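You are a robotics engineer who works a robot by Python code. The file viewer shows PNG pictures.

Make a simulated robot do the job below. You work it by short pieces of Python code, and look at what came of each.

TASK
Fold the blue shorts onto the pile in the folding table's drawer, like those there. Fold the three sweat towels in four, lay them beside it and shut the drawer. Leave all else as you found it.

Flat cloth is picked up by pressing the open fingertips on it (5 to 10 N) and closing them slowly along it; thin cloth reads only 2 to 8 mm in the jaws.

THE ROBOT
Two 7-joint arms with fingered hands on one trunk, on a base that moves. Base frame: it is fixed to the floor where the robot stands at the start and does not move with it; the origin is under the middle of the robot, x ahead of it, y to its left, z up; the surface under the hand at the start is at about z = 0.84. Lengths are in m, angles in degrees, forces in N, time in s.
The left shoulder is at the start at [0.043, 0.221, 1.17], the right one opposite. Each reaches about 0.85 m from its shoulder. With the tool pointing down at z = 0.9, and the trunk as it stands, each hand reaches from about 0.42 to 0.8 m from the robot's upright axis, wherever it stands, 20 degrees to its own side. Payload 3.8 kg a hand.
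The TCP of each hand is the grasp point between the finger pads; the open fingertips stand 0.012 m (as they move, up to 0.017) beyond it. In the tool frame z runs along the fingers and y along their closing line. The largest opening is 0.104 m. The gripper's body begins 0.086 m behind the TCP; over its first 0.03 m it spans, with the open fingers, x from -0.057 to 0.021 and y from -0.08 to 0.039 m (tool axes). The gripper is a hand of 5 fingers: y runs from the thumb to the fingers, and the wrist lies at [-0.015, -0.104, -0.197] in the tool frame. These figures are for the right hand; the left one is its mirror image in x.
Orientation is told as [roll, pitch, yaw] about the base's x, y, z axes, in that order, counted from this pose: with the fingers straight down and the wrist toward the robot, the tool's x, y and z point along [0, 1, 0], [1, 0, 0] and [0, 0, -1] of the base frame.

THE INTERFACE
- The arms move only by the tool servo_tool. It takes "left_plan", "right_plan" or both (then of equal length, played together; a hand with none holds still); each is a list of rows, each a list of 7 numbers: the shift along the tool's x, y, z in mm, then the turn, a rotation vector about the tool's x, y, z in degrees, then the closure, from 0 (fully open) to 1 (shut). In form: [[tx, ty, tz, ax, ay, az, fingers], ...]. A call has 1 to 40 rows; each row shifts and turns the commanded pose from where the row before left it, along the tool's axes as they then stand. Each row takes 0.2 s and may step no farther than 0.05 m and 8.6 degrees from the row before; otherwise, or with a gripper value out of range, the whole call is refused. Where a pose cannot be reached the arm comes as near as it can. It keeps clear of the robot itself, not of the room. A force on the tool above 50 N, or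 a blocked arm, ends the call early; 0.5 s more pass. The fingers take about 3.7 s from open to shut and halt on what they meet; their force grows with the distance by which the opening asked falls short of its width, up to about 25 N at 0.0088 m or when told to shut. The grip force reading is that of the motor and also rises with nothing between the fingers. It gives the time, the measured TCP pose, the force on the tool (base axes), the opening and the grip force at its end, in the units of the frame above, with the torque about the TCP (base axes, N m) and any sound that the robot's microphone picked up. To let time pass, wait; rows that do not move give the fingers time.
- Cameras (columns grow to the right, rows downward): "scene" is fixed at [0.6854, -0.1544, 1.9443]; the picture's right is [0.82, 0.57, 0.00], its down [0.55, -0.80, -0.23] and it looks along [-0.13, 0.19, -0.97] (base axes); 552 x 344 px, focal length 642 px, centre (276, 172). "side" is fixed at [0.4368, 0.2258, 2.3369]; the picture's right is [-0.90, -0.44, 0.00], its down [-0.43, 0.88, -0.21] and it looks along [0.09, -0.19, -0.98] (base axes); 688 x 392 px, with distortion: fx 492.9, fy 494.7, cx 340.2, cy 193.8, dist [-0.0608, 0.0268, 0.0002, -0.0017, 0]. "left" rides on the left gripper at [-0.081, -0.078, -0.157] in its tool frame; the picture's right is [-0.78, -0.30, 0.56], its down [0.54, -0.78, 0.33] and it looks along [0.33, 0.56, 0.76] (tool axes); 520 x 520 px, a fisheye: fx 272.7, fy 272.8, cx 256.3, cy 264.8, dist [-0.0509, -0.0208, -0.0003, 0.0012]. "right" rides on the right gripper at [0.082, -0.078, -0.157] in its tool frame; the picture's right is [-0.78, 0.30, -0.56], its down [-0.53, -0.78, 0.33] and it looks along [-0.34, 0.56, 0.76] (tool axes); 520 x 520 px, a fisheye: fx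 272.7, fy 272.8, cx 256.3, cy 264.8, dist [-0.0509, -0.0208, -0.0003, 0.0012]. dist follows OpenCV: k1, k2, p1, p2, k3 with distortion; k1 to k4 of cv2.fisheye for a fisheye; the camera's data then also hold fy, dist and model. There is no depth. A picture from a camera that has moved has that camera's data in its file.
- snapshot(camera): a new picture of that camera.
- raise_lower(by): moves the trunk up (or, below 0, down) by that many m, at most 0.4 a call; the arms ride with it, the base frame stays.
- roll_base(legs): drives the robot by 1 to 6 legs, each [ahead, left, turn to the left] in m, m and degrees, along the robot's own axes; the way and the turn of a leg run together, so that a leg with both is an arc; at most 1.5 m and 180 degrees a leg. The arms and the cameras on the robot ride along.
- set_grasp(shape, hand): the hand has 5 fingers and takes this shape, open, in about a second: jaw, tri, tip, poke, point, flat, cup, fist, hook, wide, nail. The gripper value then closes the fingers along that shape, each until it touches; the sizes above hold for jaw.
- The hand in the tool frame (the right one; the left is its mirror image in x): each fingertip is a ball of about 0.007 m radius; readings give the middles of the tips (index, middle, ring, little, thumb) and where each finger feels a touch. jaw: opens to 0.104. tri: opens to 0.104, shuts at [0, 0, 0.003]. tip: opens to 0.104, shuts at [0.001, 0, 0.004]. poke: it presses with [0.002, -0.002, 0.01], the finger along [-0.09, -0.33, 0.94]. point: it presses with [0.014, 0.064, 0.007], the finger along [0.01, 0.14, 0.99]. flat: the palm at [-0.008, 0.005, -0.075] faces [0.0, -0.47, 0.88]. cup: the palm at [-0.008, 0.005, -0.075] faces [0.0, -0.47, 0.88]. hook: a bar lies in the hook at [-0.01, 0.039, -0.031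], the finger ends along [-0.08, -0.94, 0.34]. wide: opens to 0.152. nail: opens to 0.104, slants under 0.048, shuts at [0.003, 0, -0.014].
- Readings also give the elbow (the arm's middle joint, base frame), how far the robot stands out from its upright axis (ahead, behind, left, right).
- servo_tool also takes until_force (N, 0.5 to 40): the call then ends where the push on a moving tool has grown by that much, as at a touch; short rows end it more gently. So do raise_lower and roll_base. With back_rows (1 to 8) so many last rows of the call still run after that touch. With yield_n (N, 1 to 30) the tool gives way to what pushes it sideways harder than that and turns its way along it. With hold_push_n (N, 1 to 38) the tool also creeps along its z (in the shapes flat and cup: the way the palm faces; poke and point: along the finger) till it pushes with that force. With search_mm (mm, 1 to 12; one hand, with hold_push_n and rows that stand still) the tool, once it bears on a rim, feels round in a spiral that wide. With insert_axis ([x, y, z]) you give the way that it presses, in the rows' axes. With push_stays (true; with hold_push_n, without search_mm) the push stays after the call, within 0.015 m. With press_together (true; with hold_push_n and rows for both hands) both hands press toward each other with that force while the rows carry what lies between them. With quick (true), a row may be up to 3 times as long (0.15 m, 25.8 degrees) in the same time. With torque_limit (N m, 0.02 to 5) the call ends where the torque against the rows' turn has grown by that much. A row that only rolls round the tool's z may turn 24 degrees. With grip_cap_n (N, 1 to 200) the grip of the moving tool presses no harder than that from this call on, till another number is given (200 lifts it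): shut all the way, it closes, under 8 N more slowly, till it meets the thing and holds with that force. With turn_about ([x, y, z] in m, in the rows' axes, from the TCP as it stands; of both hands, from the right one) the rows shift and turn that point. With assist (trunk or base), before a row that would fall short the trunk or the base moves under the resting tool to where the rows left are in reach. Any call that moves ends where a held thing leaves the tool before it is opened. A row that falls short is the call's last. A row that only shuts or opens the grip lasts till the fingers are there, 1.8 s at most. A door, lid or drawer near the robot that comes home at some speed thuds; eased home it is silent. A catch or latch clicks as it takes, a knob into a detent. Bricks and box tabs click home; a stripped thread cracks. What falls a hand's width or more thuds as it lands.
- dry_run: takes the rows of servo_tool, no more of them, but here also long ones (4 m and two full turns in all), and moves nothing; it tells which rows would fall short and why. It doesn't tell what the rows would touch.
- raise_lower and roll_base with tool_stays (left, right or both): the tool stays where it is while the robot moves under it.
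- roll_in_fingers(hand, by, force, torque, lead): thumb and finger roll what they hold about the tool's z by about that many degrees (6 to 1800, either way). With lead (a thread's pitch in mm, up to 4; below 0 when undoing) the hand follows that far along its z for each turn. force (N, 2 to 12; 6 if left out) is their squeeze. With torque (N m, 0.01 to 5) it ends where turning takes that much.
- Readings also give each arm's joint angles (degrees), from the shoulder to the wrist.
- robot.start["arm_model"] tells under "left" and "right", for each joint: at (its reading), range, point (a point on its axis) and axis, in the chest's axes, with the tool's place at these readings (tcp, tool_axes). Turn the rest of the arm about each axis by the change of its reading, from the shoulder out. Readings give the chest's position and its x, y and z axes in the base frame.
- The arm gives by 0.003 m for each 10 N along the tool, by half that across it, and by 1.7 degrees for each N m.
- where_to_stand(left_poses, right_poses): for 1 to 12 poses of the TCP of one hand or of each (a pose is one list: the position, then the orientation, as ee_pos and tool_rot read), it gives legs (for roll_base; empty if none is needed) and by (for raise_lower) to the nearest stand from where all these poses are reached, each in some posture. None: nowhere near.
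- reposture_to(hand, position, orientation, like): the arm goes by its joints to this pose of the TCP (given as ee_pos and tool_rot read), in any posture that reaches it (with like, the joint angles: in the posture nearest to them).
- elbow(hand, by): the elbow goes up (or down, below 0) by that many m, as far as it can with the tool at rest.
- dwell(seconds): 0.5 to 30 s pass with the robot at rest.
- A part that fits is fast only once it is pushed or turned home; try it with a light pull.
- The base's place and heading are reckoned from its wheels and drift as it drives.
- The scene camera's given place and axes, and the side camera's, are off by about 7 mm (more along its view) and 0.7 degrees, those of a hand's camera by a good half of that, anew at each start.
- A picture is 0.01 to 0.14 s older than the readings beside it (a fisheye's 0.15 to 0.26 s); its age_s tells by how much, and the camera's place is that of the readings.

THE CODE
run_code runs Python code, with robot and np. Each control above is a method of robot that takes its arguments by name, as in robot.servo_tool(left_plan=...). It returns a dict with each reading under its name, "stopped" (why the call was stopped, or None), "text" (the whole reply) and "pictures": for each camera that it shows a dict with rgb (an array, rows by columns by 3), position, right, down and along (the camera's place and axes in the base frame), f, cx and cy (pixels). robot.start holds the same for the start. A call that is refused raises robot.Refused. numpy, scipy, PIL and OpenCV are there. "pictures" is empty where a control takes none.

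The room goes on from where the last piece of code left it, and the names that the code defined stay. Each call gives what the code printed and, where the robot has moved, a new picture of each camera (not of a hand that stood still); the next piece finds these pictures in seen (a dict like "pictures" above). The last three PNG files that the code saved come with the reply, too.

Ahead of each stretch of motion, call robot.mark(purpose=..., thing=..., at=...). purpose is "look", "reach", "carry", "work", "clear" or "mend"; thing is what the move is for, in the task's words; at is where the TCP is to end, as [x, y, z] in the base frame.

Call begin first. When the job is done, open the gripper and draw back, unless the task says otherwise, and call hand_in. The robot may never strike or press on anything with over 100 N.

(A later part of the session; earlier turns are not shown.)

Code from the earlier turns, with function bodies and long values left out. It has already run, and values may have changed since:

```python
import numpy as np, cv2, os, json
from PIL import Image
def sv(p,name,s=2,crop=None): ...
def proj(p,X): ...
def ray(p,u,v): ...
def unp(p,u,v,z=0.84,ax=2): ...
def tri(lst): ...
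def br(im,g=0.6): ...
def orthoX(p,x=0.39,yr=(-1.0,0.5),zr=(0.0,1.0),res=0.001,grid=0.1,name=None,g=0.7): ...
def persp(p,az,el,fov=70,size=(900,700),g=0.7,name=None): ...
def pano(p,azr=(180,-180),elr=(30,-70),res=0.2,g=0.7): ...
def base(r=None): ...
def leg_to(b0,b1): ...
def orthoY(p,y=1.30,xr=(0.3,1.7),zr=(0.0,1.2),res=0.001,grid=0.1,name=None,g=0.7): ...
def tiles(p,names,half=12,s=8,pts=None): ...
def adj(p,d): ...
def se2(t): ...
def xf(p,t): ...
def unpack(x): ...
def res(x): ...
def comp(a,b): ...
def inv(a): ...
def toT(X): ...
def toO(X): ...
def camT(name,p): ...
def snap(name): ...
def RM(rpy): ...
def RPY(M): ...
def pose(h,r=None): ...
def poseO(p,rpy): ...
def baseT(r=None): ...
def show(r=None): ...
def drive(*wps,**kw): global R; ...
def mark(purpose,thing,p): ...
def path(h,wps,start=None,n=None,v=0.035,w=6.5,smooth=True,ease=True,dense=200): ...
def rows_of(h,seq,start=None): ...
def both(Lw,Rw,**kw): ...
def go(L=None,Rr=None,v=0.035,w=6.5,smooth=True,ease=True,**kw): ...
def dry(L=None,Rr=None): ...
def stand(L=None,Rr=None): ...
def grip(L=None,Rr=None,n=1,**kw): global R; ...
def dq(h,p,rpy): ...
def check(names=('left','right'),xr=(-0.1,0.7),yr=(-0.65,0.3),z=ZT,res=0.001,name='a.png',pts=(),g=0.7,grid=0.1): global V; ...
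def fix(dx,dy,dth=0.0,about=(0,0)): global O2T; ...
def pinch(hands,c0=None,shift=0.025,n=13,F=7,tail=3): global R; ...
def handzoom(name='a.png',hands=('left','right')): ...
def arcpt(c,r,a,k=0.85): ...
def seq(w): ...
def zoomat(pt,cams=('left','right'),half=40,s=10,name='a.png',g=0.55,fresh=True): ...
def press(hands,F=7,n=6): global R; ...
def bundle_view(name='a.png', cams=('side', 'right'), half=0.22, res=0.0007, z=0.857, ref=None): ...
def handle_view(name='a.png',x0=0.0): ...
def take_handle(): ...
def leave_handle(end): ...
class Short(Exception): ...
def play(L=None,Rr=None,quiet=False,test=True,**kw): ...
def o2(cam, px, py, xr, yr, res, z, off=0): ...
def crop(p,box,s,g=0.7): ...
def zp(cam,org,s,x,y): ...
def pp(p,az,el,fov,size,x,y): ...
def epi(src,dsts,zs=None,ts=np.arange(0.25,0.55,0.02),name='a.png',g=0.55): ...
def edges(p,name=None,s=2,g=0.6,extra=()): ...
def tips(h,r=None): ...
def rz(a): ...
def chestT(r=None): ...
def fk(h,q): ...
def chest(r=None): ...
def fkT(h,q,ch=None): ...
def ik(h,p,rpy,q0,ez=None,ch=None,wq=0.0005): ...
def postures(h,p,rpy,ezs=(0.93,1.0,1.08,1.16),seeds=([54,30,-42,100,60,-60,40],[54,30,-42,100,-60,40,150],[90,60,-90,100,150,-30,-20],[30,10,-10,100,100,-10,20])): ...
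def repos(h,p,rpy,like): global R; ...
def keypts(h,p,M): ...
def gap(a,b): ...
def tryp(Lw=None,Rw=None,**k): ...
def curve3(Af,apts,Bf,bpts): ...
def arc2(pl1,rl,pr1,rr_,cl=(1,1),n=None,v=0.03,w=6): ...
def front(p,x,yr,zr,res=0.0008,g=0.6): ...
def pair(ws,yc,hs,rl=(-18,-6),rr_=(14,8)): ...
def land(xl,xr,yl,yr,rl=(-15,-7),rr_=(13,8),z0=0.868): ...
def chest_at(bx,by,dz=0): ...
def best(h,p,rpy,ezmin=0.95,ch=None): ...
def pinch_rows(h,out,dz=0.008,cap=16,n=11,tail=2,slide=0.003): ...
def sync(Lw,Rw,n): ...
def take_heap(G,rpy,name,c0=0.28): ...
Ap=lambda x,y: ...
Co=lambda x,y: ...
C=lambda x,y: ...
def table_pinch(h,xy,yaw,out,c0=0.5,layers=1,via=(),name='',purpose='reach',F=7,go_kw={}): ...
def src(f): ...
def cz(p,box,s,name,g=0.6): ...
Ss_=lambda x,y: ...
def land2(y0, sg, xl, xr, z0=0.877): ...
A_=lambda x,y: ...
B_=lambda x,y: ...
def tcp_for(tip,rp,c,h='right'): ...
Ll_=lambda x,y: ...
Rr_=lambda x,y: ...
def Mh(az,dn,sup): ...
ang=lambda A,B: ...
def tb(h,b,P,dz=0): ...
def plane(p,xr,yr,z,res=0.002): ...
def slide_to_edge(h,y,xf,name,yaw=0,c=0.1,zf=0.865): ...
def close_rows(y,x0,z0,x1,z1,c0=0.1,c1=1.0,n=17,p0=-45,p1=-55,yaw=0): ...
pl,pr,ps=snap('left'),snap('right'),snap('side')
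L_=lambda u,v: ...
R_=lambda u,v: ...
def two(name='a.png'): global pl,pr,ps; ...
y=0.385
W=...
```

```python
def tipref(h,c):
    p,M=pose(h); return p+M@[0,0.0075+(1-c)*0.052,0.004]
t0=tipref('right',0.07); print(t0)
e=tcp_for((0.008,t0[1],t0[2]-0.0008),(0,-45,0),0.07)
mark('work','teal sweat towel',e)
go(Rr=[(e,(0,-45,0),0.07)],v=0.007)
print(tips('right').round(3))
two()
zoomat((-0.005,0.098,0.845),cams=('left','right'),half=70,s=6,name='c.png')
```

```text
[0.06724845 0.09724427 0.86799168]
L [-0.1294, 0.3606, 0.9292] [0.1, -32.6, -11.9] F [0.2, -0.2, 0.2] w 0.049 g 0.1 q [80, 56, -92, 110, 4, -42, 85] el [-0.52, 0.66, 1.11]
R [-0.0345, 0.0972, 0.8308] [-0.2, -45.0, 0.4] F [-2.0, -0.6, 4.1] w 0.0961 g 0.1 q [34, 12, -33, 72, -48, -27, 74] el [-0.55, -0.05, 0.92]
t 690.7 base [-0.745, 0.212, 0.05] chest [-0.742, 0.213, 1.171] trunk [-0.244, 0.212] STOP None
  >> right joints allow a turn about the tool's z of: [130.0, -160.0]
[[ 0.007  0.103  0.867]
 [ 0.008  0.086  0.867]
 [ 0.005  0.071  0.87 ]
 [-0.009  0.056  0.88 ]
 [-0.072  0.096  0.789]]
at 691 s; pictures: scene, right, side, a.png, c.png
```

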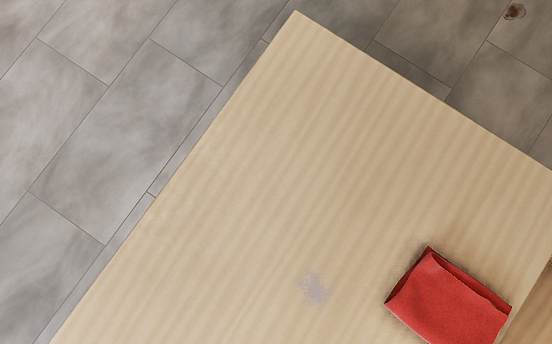

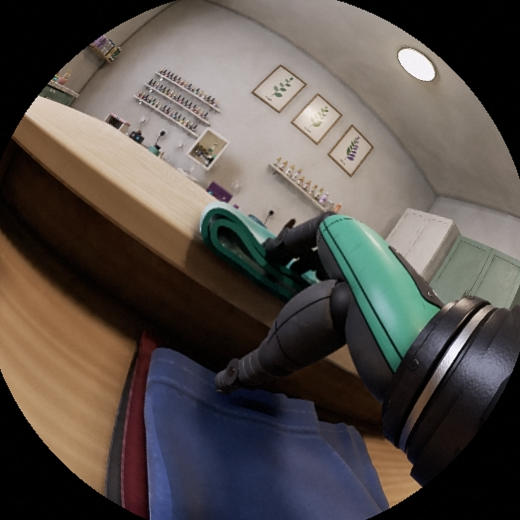

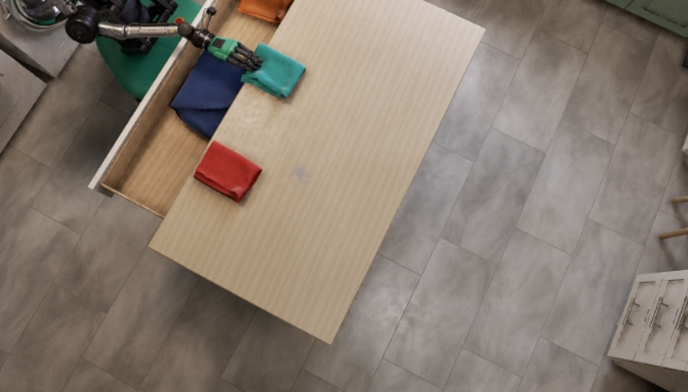

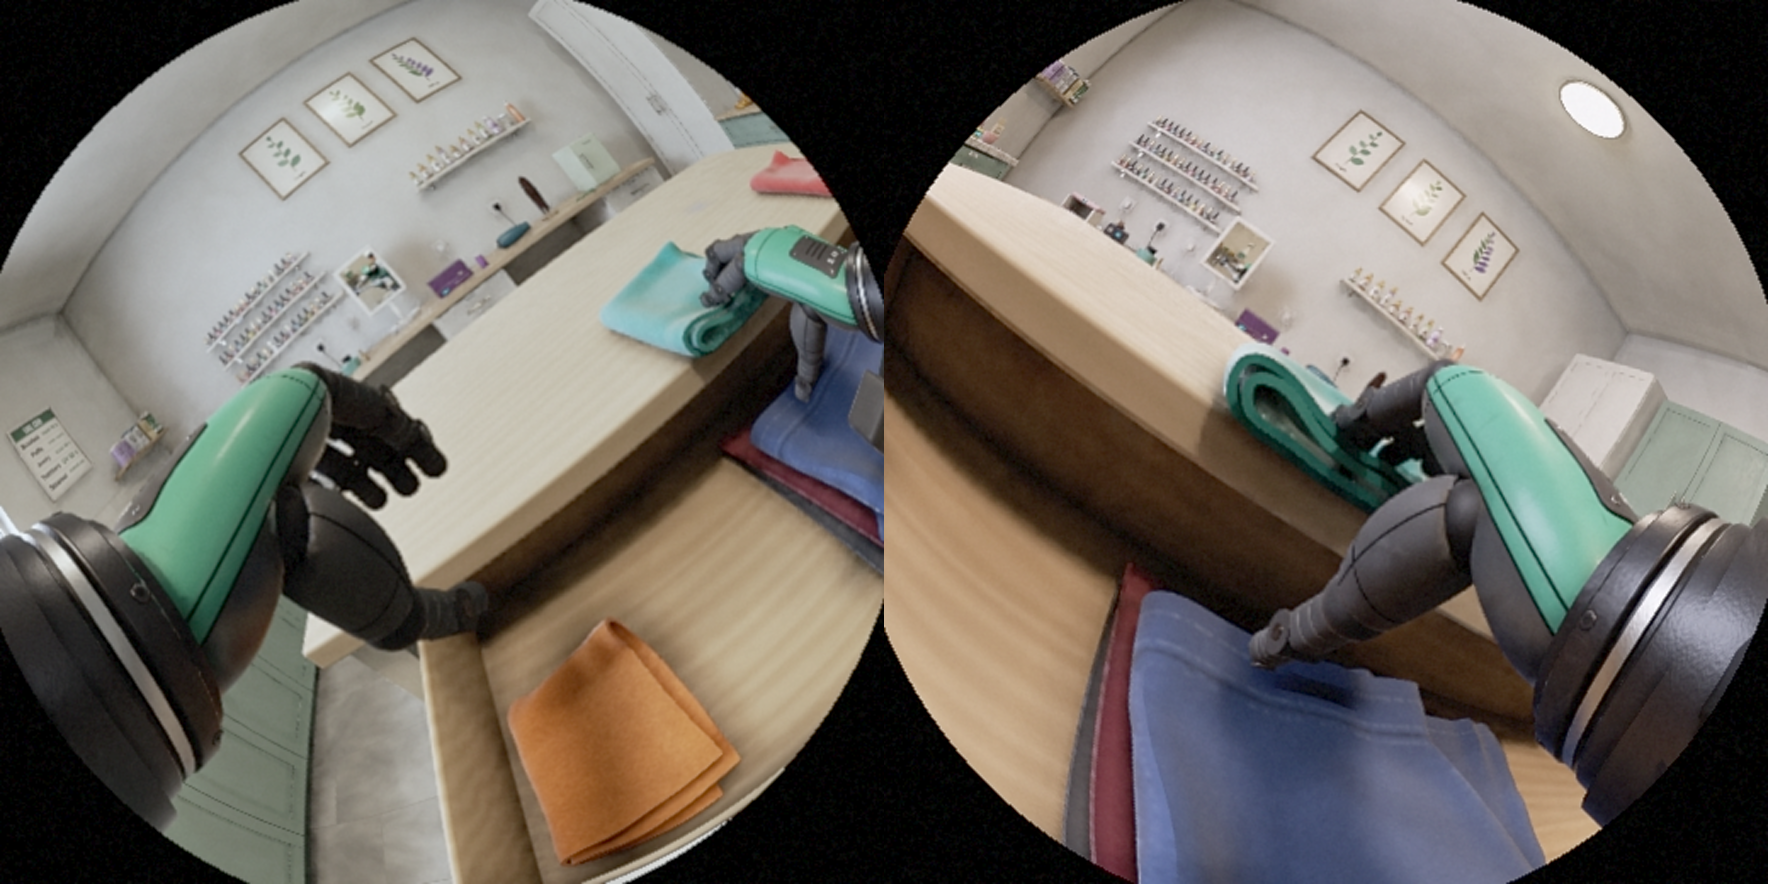

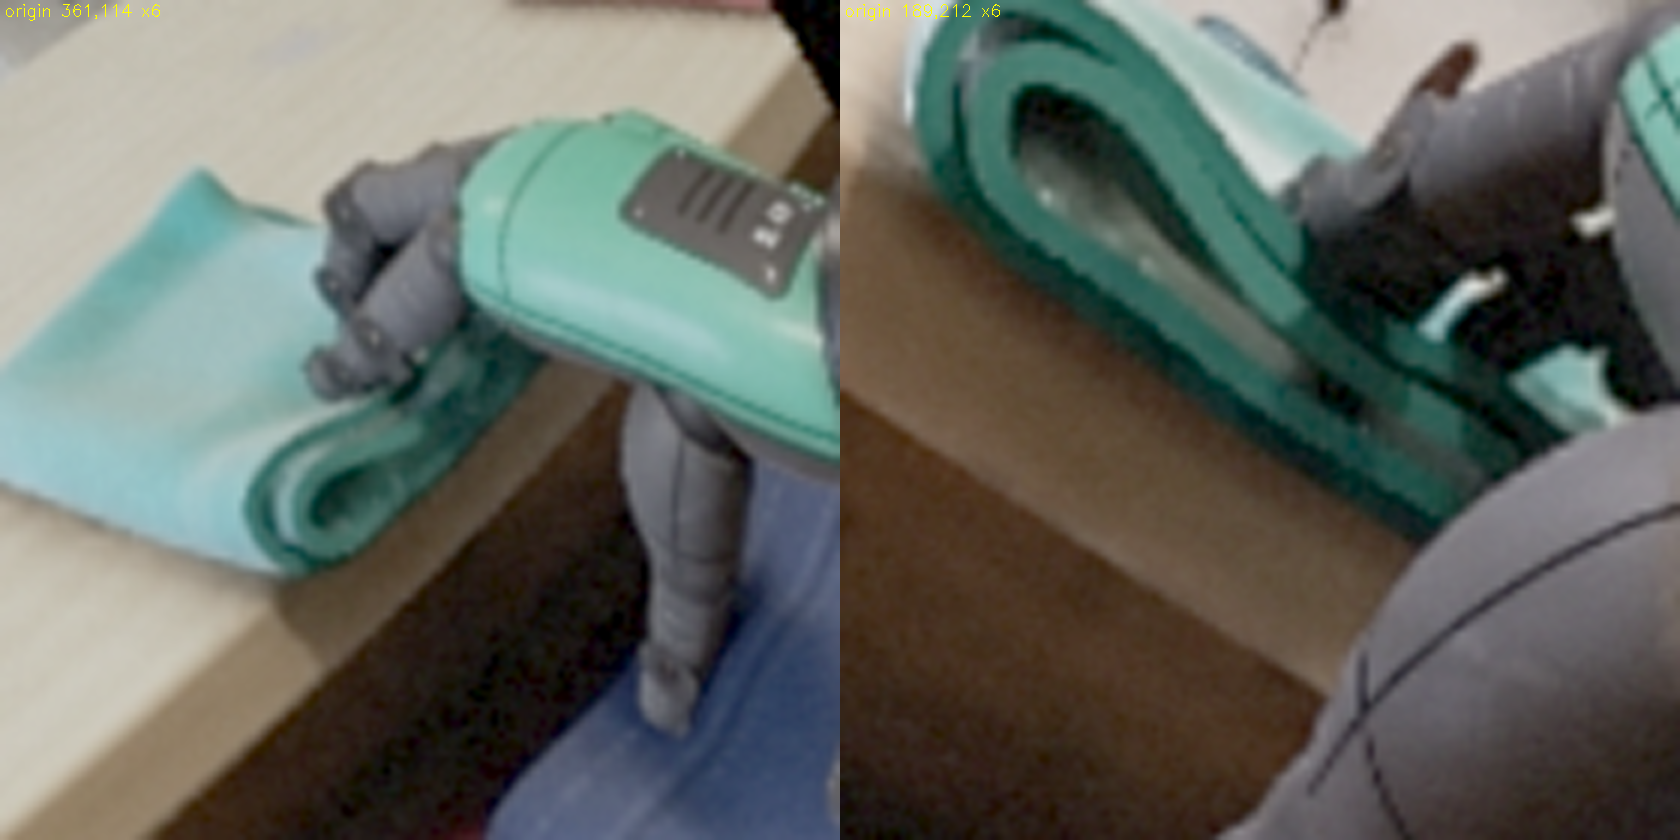

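```python
check(('side','left'),xr=(-0.1,0.2),yr=(-0.03,0.24),z=0.846,res=0.0004,name='b.png',grid=0.02,pts=[tuple(t) for t in tips('right')[:3]])
Image.fromarray(edges(pr,s=3)[450:1200,400:1300]).save('a.png')
```

```text
at 691 s; pictures: b.png, a.png
```

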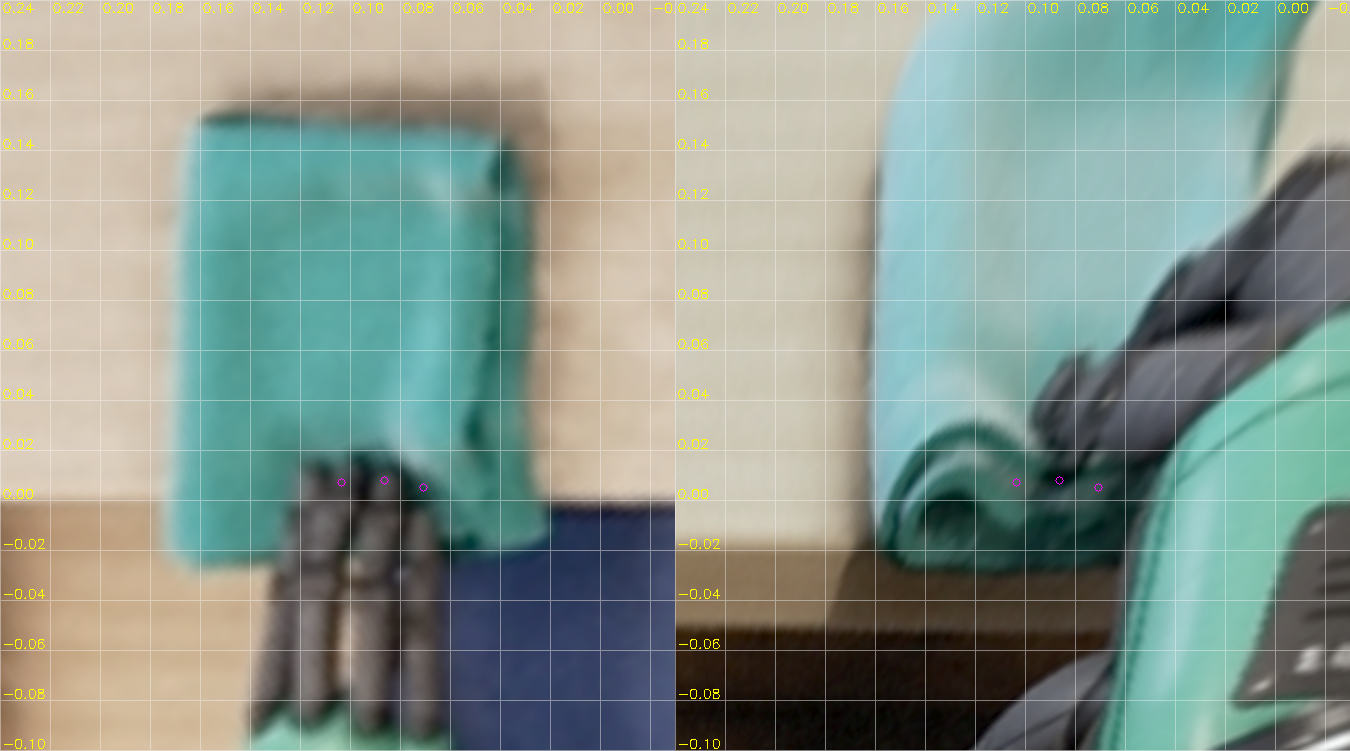

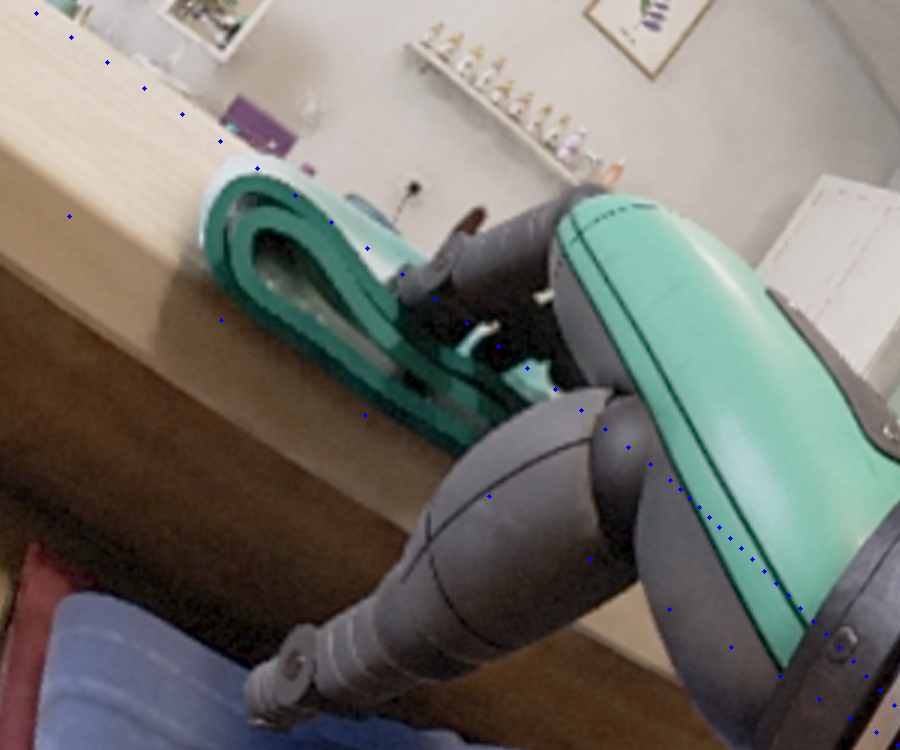

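```python
W=close_rows(0.0972,0.005,0.8668,0.000,0.869,c0=0.07,n=17)
mark('reach','teal sweat towel',W[-1][0])
play(None,seq(W)+seq(W[-1:])*2)
print(tips('right').round(3))
zoomat((-0.01,0.098,0.85),cams=('left','right'),half=70,s=6,name='c.png')
```

```text
L [-0.1297, 0.3606, 0.9294] [0.1, -32.6, -11.9] F [0.0, -0.2, 0.0] w 0.049 g 0.0 q [80, 56, -92, 110, 3, -42, 85] el [-0.52, 0.66, 1.11]
R [-0.0115, 0.0976, 0.8604] [-0.3, -54.7, 0.2] F [-5.7, -0.4, 3.3] w 0.0118 g 4.9 q [38, 12, -36, 65, -73, -27, 100] el [-0.53, -0.05, 0.93]
t 695.1 base [-0.745, 0.212, 0.05] chest [-0.743, 0.213, 1.172] trunk [-0.244, 0.212] STOP None
  >> left_mean force: [-0.05, 0.38, 0.06] | right_mean force: [5.72, -0.02, 2.93] | right_touch: [-, -, -, -, [0.0005, -0.012, 0.0078]] | right joints allow a turn about the tool's z of: [150.0, -320.0]
[[-0.002  0.104  0.868]
 [-0.001  0.087  0.868]
 [-0.005  0.069  0.867]
 [-0.016  0.056  0.875]
 [-0.017  0.097  0.846]]
at 695 s; pictures: scene, right, side, c.png
```

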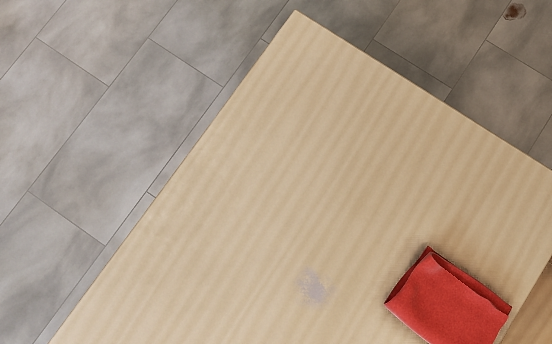

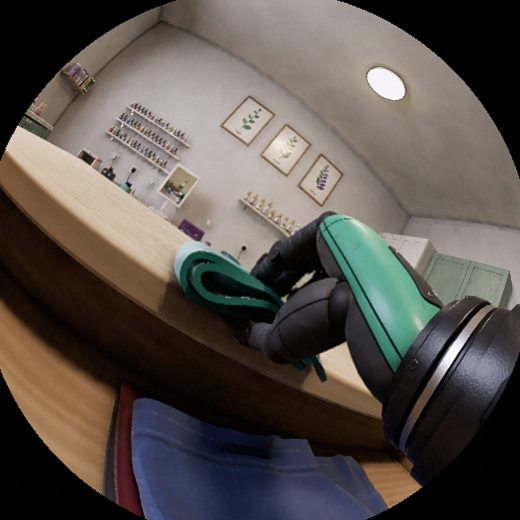

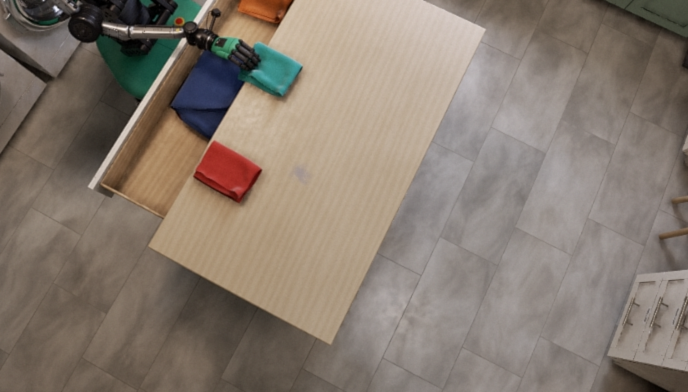

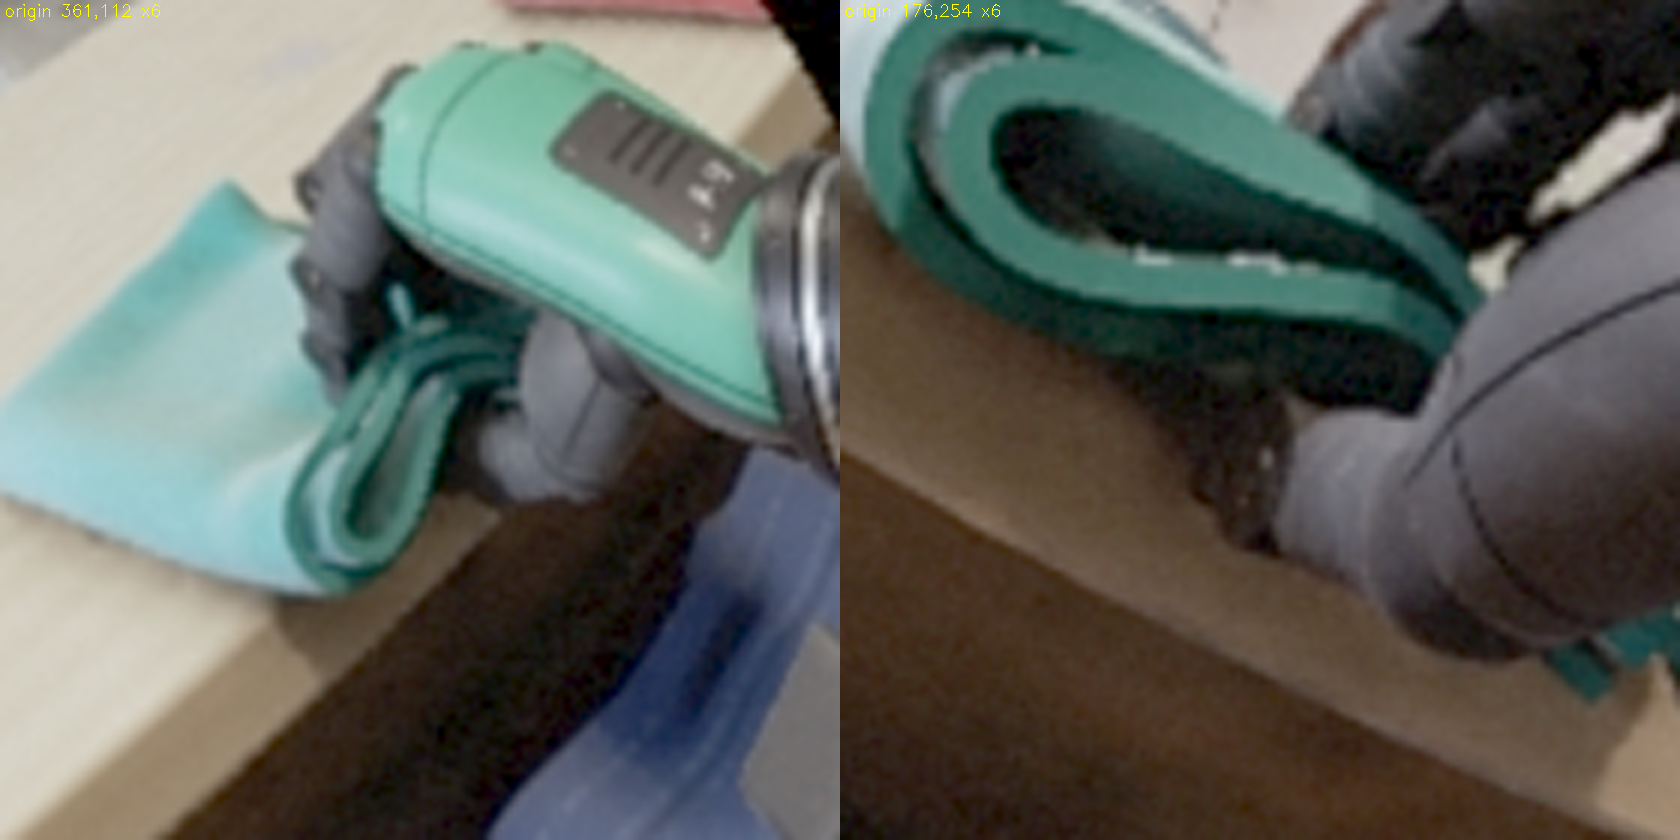

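```python
mark('carry','teal sweat towel',(-0.016,0.0975,0.866))
W=[((-0.013,0.0975,0.8615),(0,-55,0),1),((-0.0145,0.0975,0.863),(0,-55,0),1),((-0.0155,0.0975,0.865),(0,-55,0),1),((-0.016,0.0975,0.867),(0,-55,0),1)]
play(None,seq(W)+seq(W[-1:])*2)
print(tips('right').round(3))
zoomat((-0.01,0.098,0.85),cams=('left','right'),half=70,s=6,name='c.png')
```

```text
L [-0.1292, 0.3607, 0.9291] [0.1, -32.6, -11.9] F [0.0, -0.5, 0.1] w 0.049 g 0.1 q [80, 56, -92, 110, 3, -42, 85] el [-0.52, 0.66, 1.11]
R [-0.0146, 0.0971, 0.8668] [0.1, -55.1, -0.1] F [-2.1, 0.1, 1.9] w 0.008 g 15.2 q [38, 12, -36, 68, -72, -27, 98] el [-0.53, -0.05, 0.93]
t 696.8 base [-0.745, 0.212, 0.05] chest [-0.742, 0.213, 1.172] trunk [-0.244, 0.212] STOP None
  >> left_mean force: [-0.05, 0.39, 0.04] | right_mean force: [2.2, -0.06, 1.75] | right joints allow a turn about the tool's z of: [160.0, -320.0]
[[-0.005  0.103  0.874]
 [-0.005  0.085  0.873]
 [-0.011  0.069  0.871]
 [-0.021  0.055  0.879]
 [-0.019  0.097  0.856]]
at 697 s; pictures: scene, right, side, c.png
```

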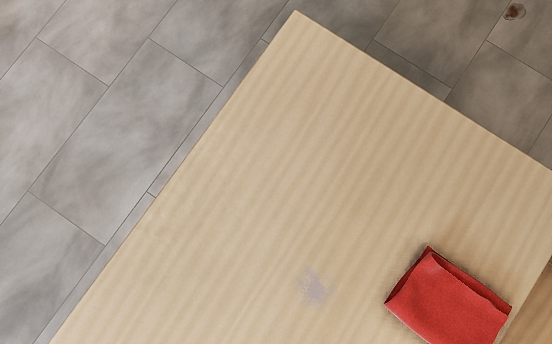

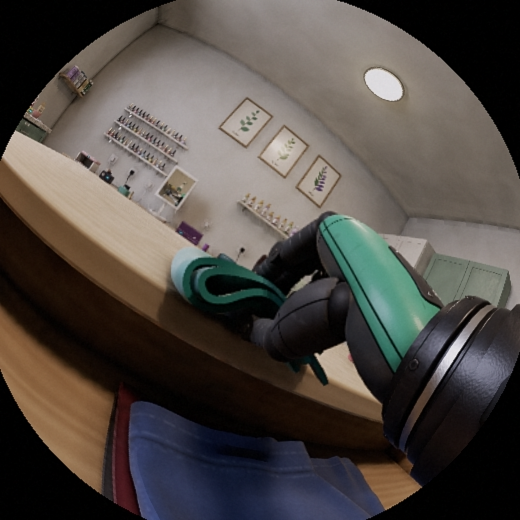

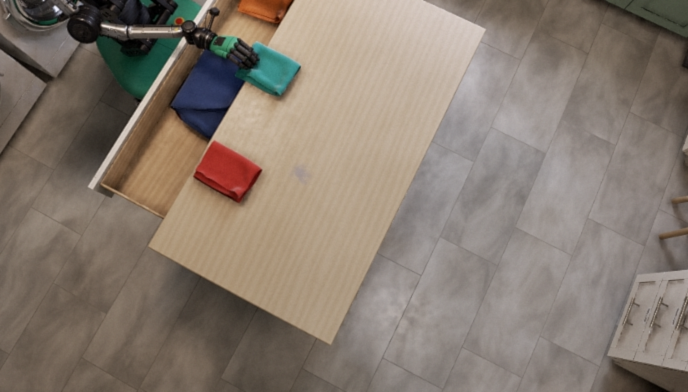

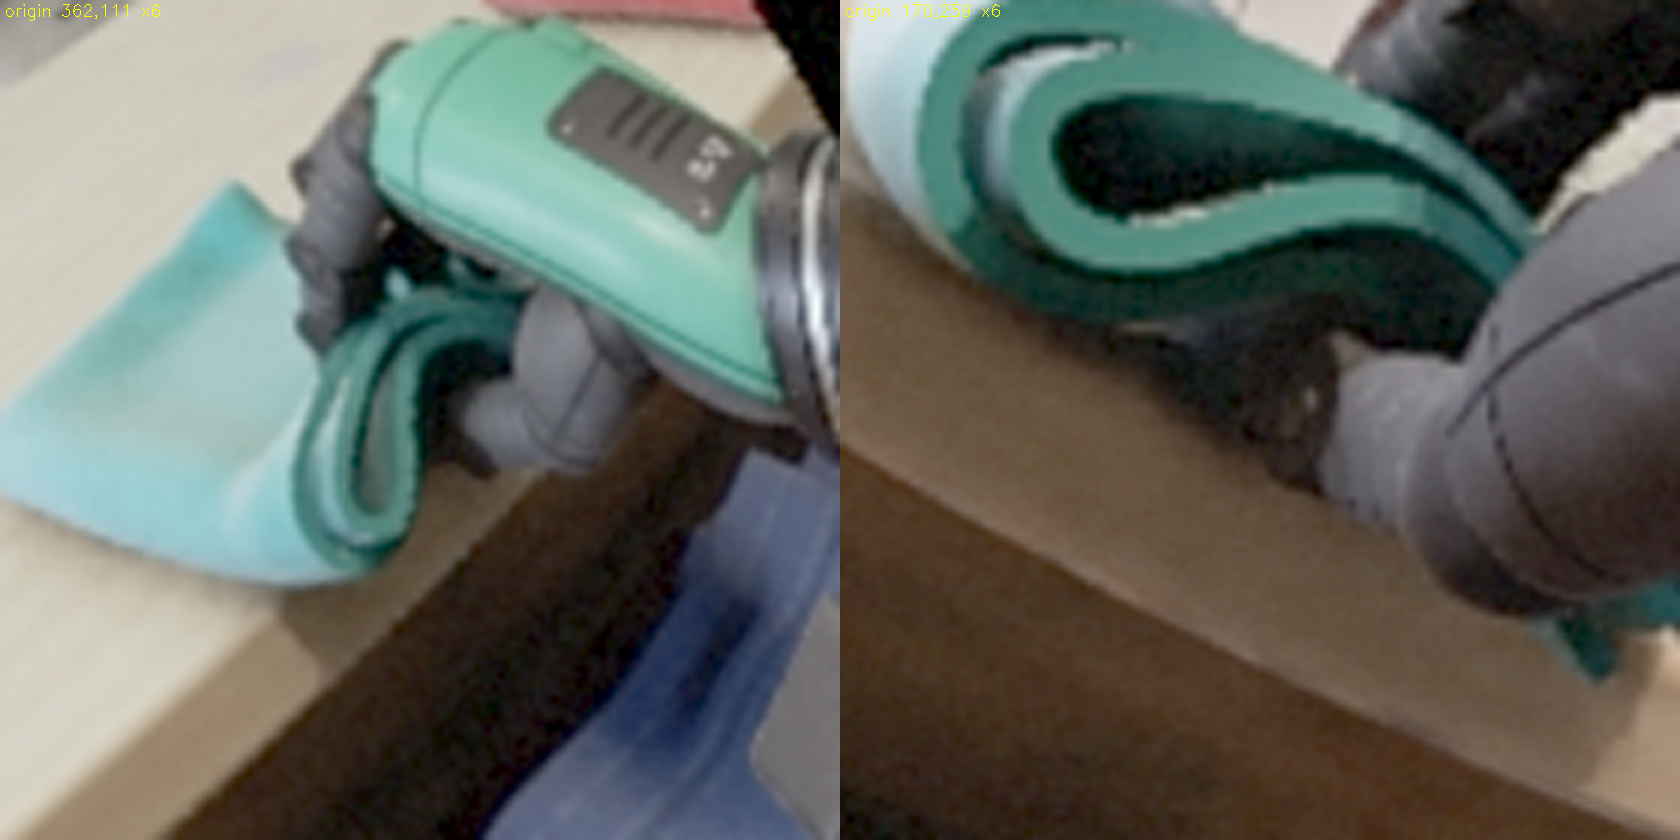

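```python
mark('carry','teal sweat towel',(-0.105,0.23,0.93))
Rw=[((-0.026,0.098,0.905),(0,-50,0),1),((-0.046,0.10,0.97),(0,-42,0),1),((-0.08,0.115,0.985),(0,-34,0),1),((-0.105,0.175,0.965),(0,-29,0),1),((-0.105,0.23,0.93),(0,-27,0),1)]
Lw=[((-0.14,0.42,0.94),(0,-33,-20),0.52),((-0.15,0.50,0.95),(0,-33,-28),0.52),((-0.155,0.54,0.95),(0,-33,-32),0.52),((-0.155,0.545,0.95),(0,-33,-32),0.52),((-0.155,0.545,0.95),(0,-33,-32),0.52)]
a,b=sync(Lw,Rw,22)
print(gap(a,b))
play(a,b)
two()
```

```text
([0.2, 0.21, 0.22, 0.23, 0.24, 0.26, 0.28, 0.31, 0.32, 0.34, 0.35, 0.36, 0.36, 0.35, 0.33, 0.32, 0.3, 0.29, 0.28, 0.27, 0.26, 0.25], [0.3, 0.31, 0.32, 0.33, 0.34, 0.35, 0.37, 0.39, 0.41, 0.42, 0.43, 0.43, 0.43, 0.42, 0.4, 0.38, 0.37, 0.36, 0.35, 0.34, 0.33, 0.32])
L [-0.1547, 0.5452, 0.9498] [0.0, -33.1, -32.1] F [0.0, 0.0, 0.0] w 0.049 g 0.0 q [120, 76, -136, 95, 11, 16, 76] el [-0.61, 0.71, 1.18]
R [-0.1057, 0.2304, 0.9294] [0.1, -27.2, 0.1] F [-1.1, -0.5, 0.3] w 0.0 g 25.0 q [51, 9, -51, 90, -11, -70, 55] el [-0.49, -0.03, 0.97]
t 701.6 base [-0.745, 0.212, 0.05] chest [-0.742, 0.213, 1.172] trunk [-0.244, 0.212] STOP None
  >> left joints allow a turn about the tool's z of: [360.0, -200.0] | right joints allow a turn about the tool's z of: [70.0, -140.0]
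at 702 s; pictures: scene, right, left, side, a.png
```

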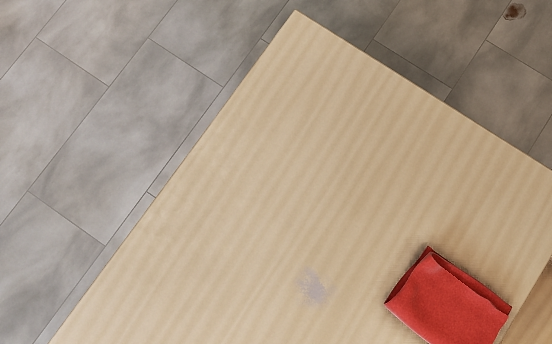

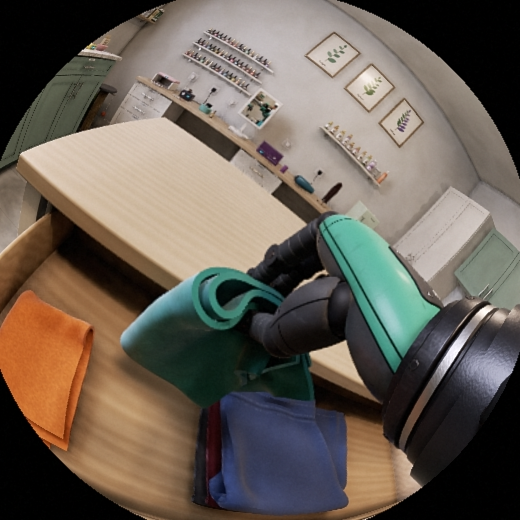

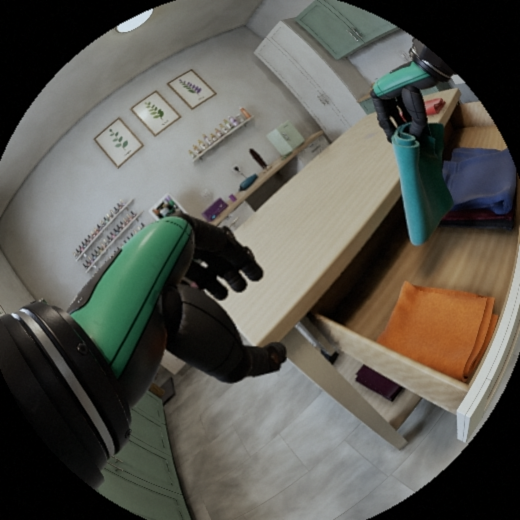

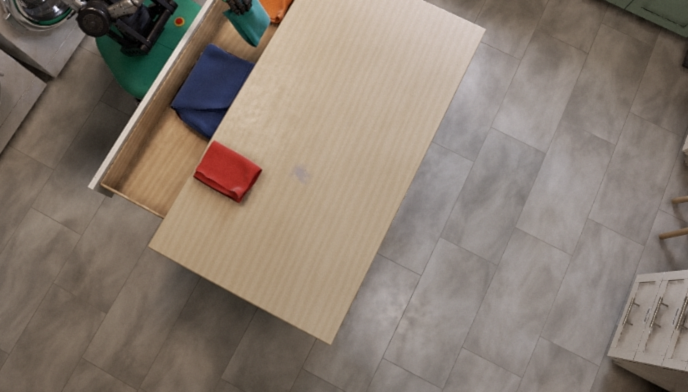

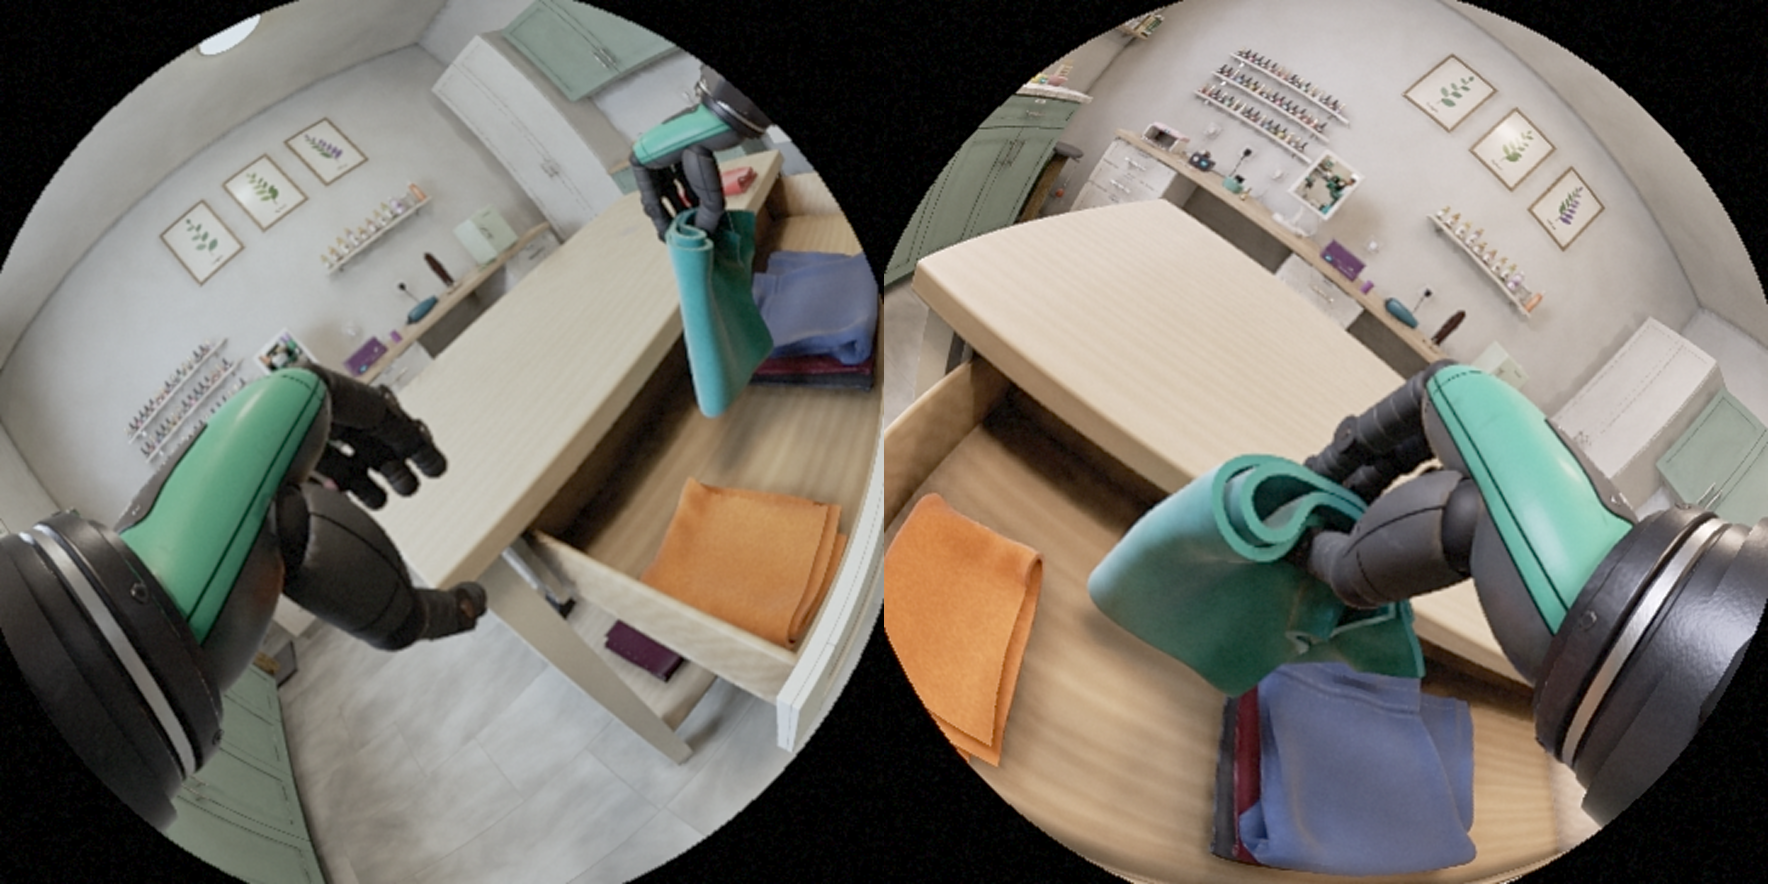

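```python
for n,a,b in [('spine bottom',(712,415),(1090,590)),('free bottom',(772,345),(1235,695)),('free top',(753,213),(1422,675))]:
    X,e=tri([(pl,a[0]/1.7,a[1]/1.7),(pr,(b[0]-884)/1.7,b[1]/1.7)]); print(n,X.round(3),np.round(e,1))
for n,uv,z in [('pile',(1225,700),0.70),('pile',(1212,852),0.70),('orange',(1043,562),0.715),('orange',(998,765),0.71)]:
    print(n,unp(pr,(uv[0]-884)/1.7,uv[1]/1.7,z).round(3))
a=cv2.resize(br(pl['rgb'][100:260,370:490],0.55),None,fx=5.5,fy=5.5,interpolation=cv2.INTER_CUBIC)
b=cv2.resize(br(pr['rgb'][250:426,110:330],0.45),None,fx=5,fy=5,interpolation=cv2.INTER_CUBIC)
Image.fromarray(np.hstack([a,b])).save('a.png')
check(('side',),xr=(-0.3,0.1),yr=(0.0,0.4),z=0.78,res=0.0005,name='b.png',grid=0.05)
```

```text
spine bottom [-0.088  0.294  0.786] [1.1 1.7]
free bottom [-0.115  0.183  0.785] [0.5 0.8]
free top [-0.15   0.162  0.919] [1.  2.1]
pile [-0.077  0.147  0.7  ]
pile [-0.228  0.143  0.7  ]
orange [-0.047  0.333  0.715]
orange [-0.223  0.31   0.71 ]
at 704 s; pictures: a.png, b.png
```

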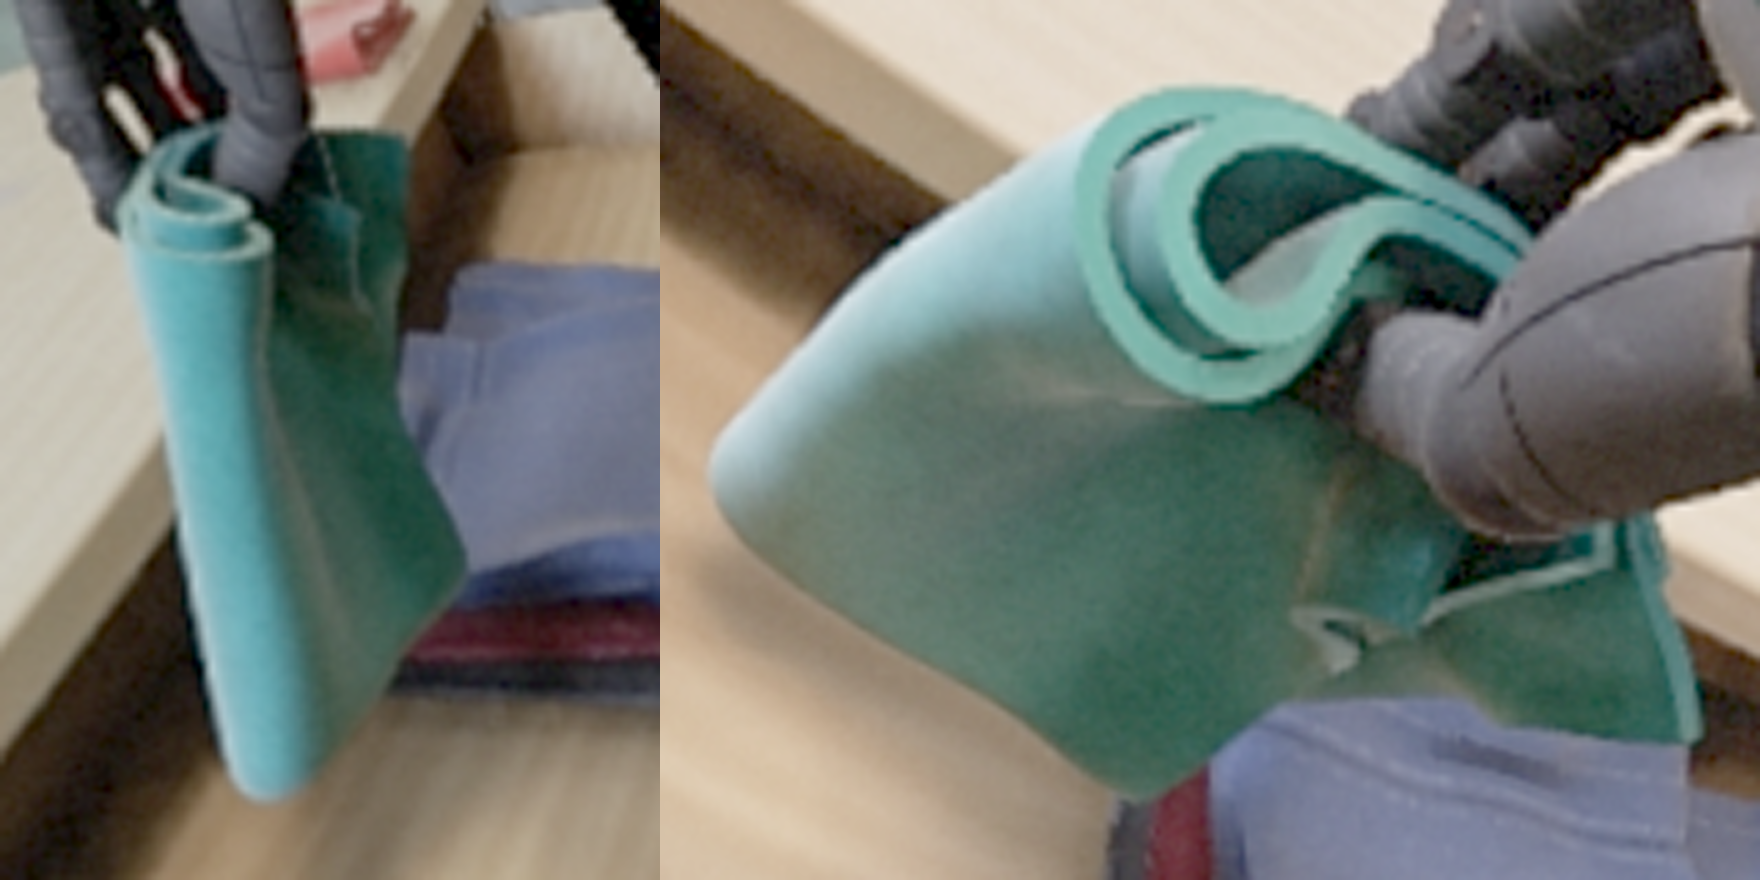

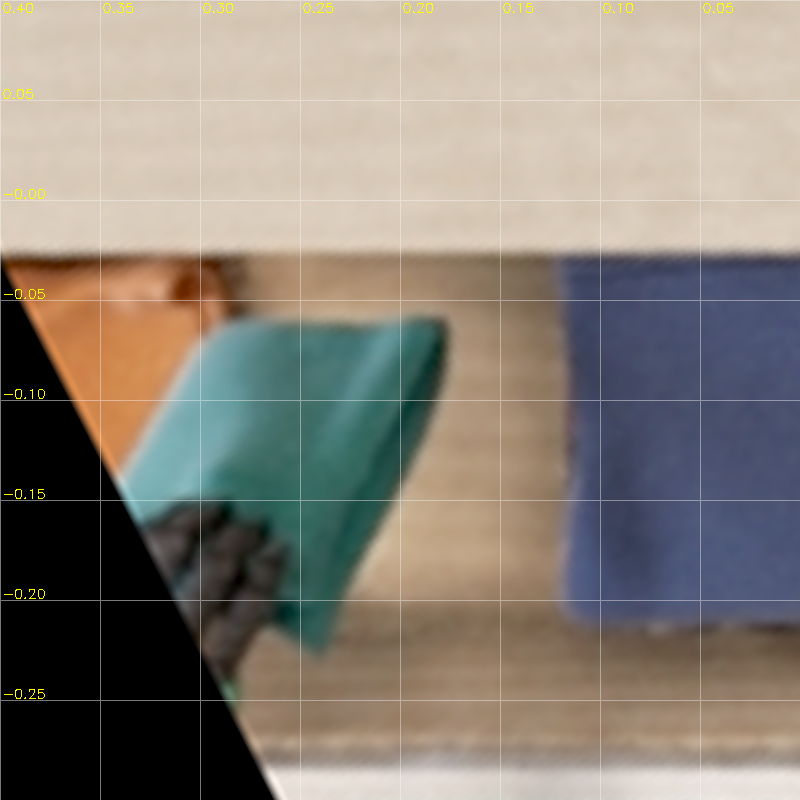

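```python
y=0.229
mark('carry','teal sweat towel',(-0.168,y,0.739))
go(Rr=[((-0.072,y,0.903),(0,-27,0),1),((-0.046,y,0.877),(0,-27,0),1),((-0.047,y,0.858),(0,-27,0),1),((-0.064,y,0.84),(0,-26,0),1),((-0.096,y,0.812),(0,-22,0),1)],v=0.013,w=3)
two()
```

```text
L [-0.1548, 0.5451, 0.95] [0.0, -33.1, -32.1] F [-0.1, -0.0, 0.2] w 0.049 g 0.0 q [121, 76, -136, 95, 11, 16, 76] el [-0.61, 0.71, 1.18]
R [-0.0963, 0.2286, 0.8114] [-0.2, -21.9, -0.4] F [-1.1, -0.3, 0.5] w 0.0 g 24.4 q [47, 6, -54, 73, -14, -58, 61] el [-0.5, -0.02, 0.95]
t 707.4 base [-0.745, 0.212, 0.05] chest [-0.742, 0.213, 1.172] trunk [-0.244, 0.212] STOP None
  >> right joints allow a turn about the tool's z of: [60.0, -110.0]
at 708 s; pictures: scene, right, side, a.png
```

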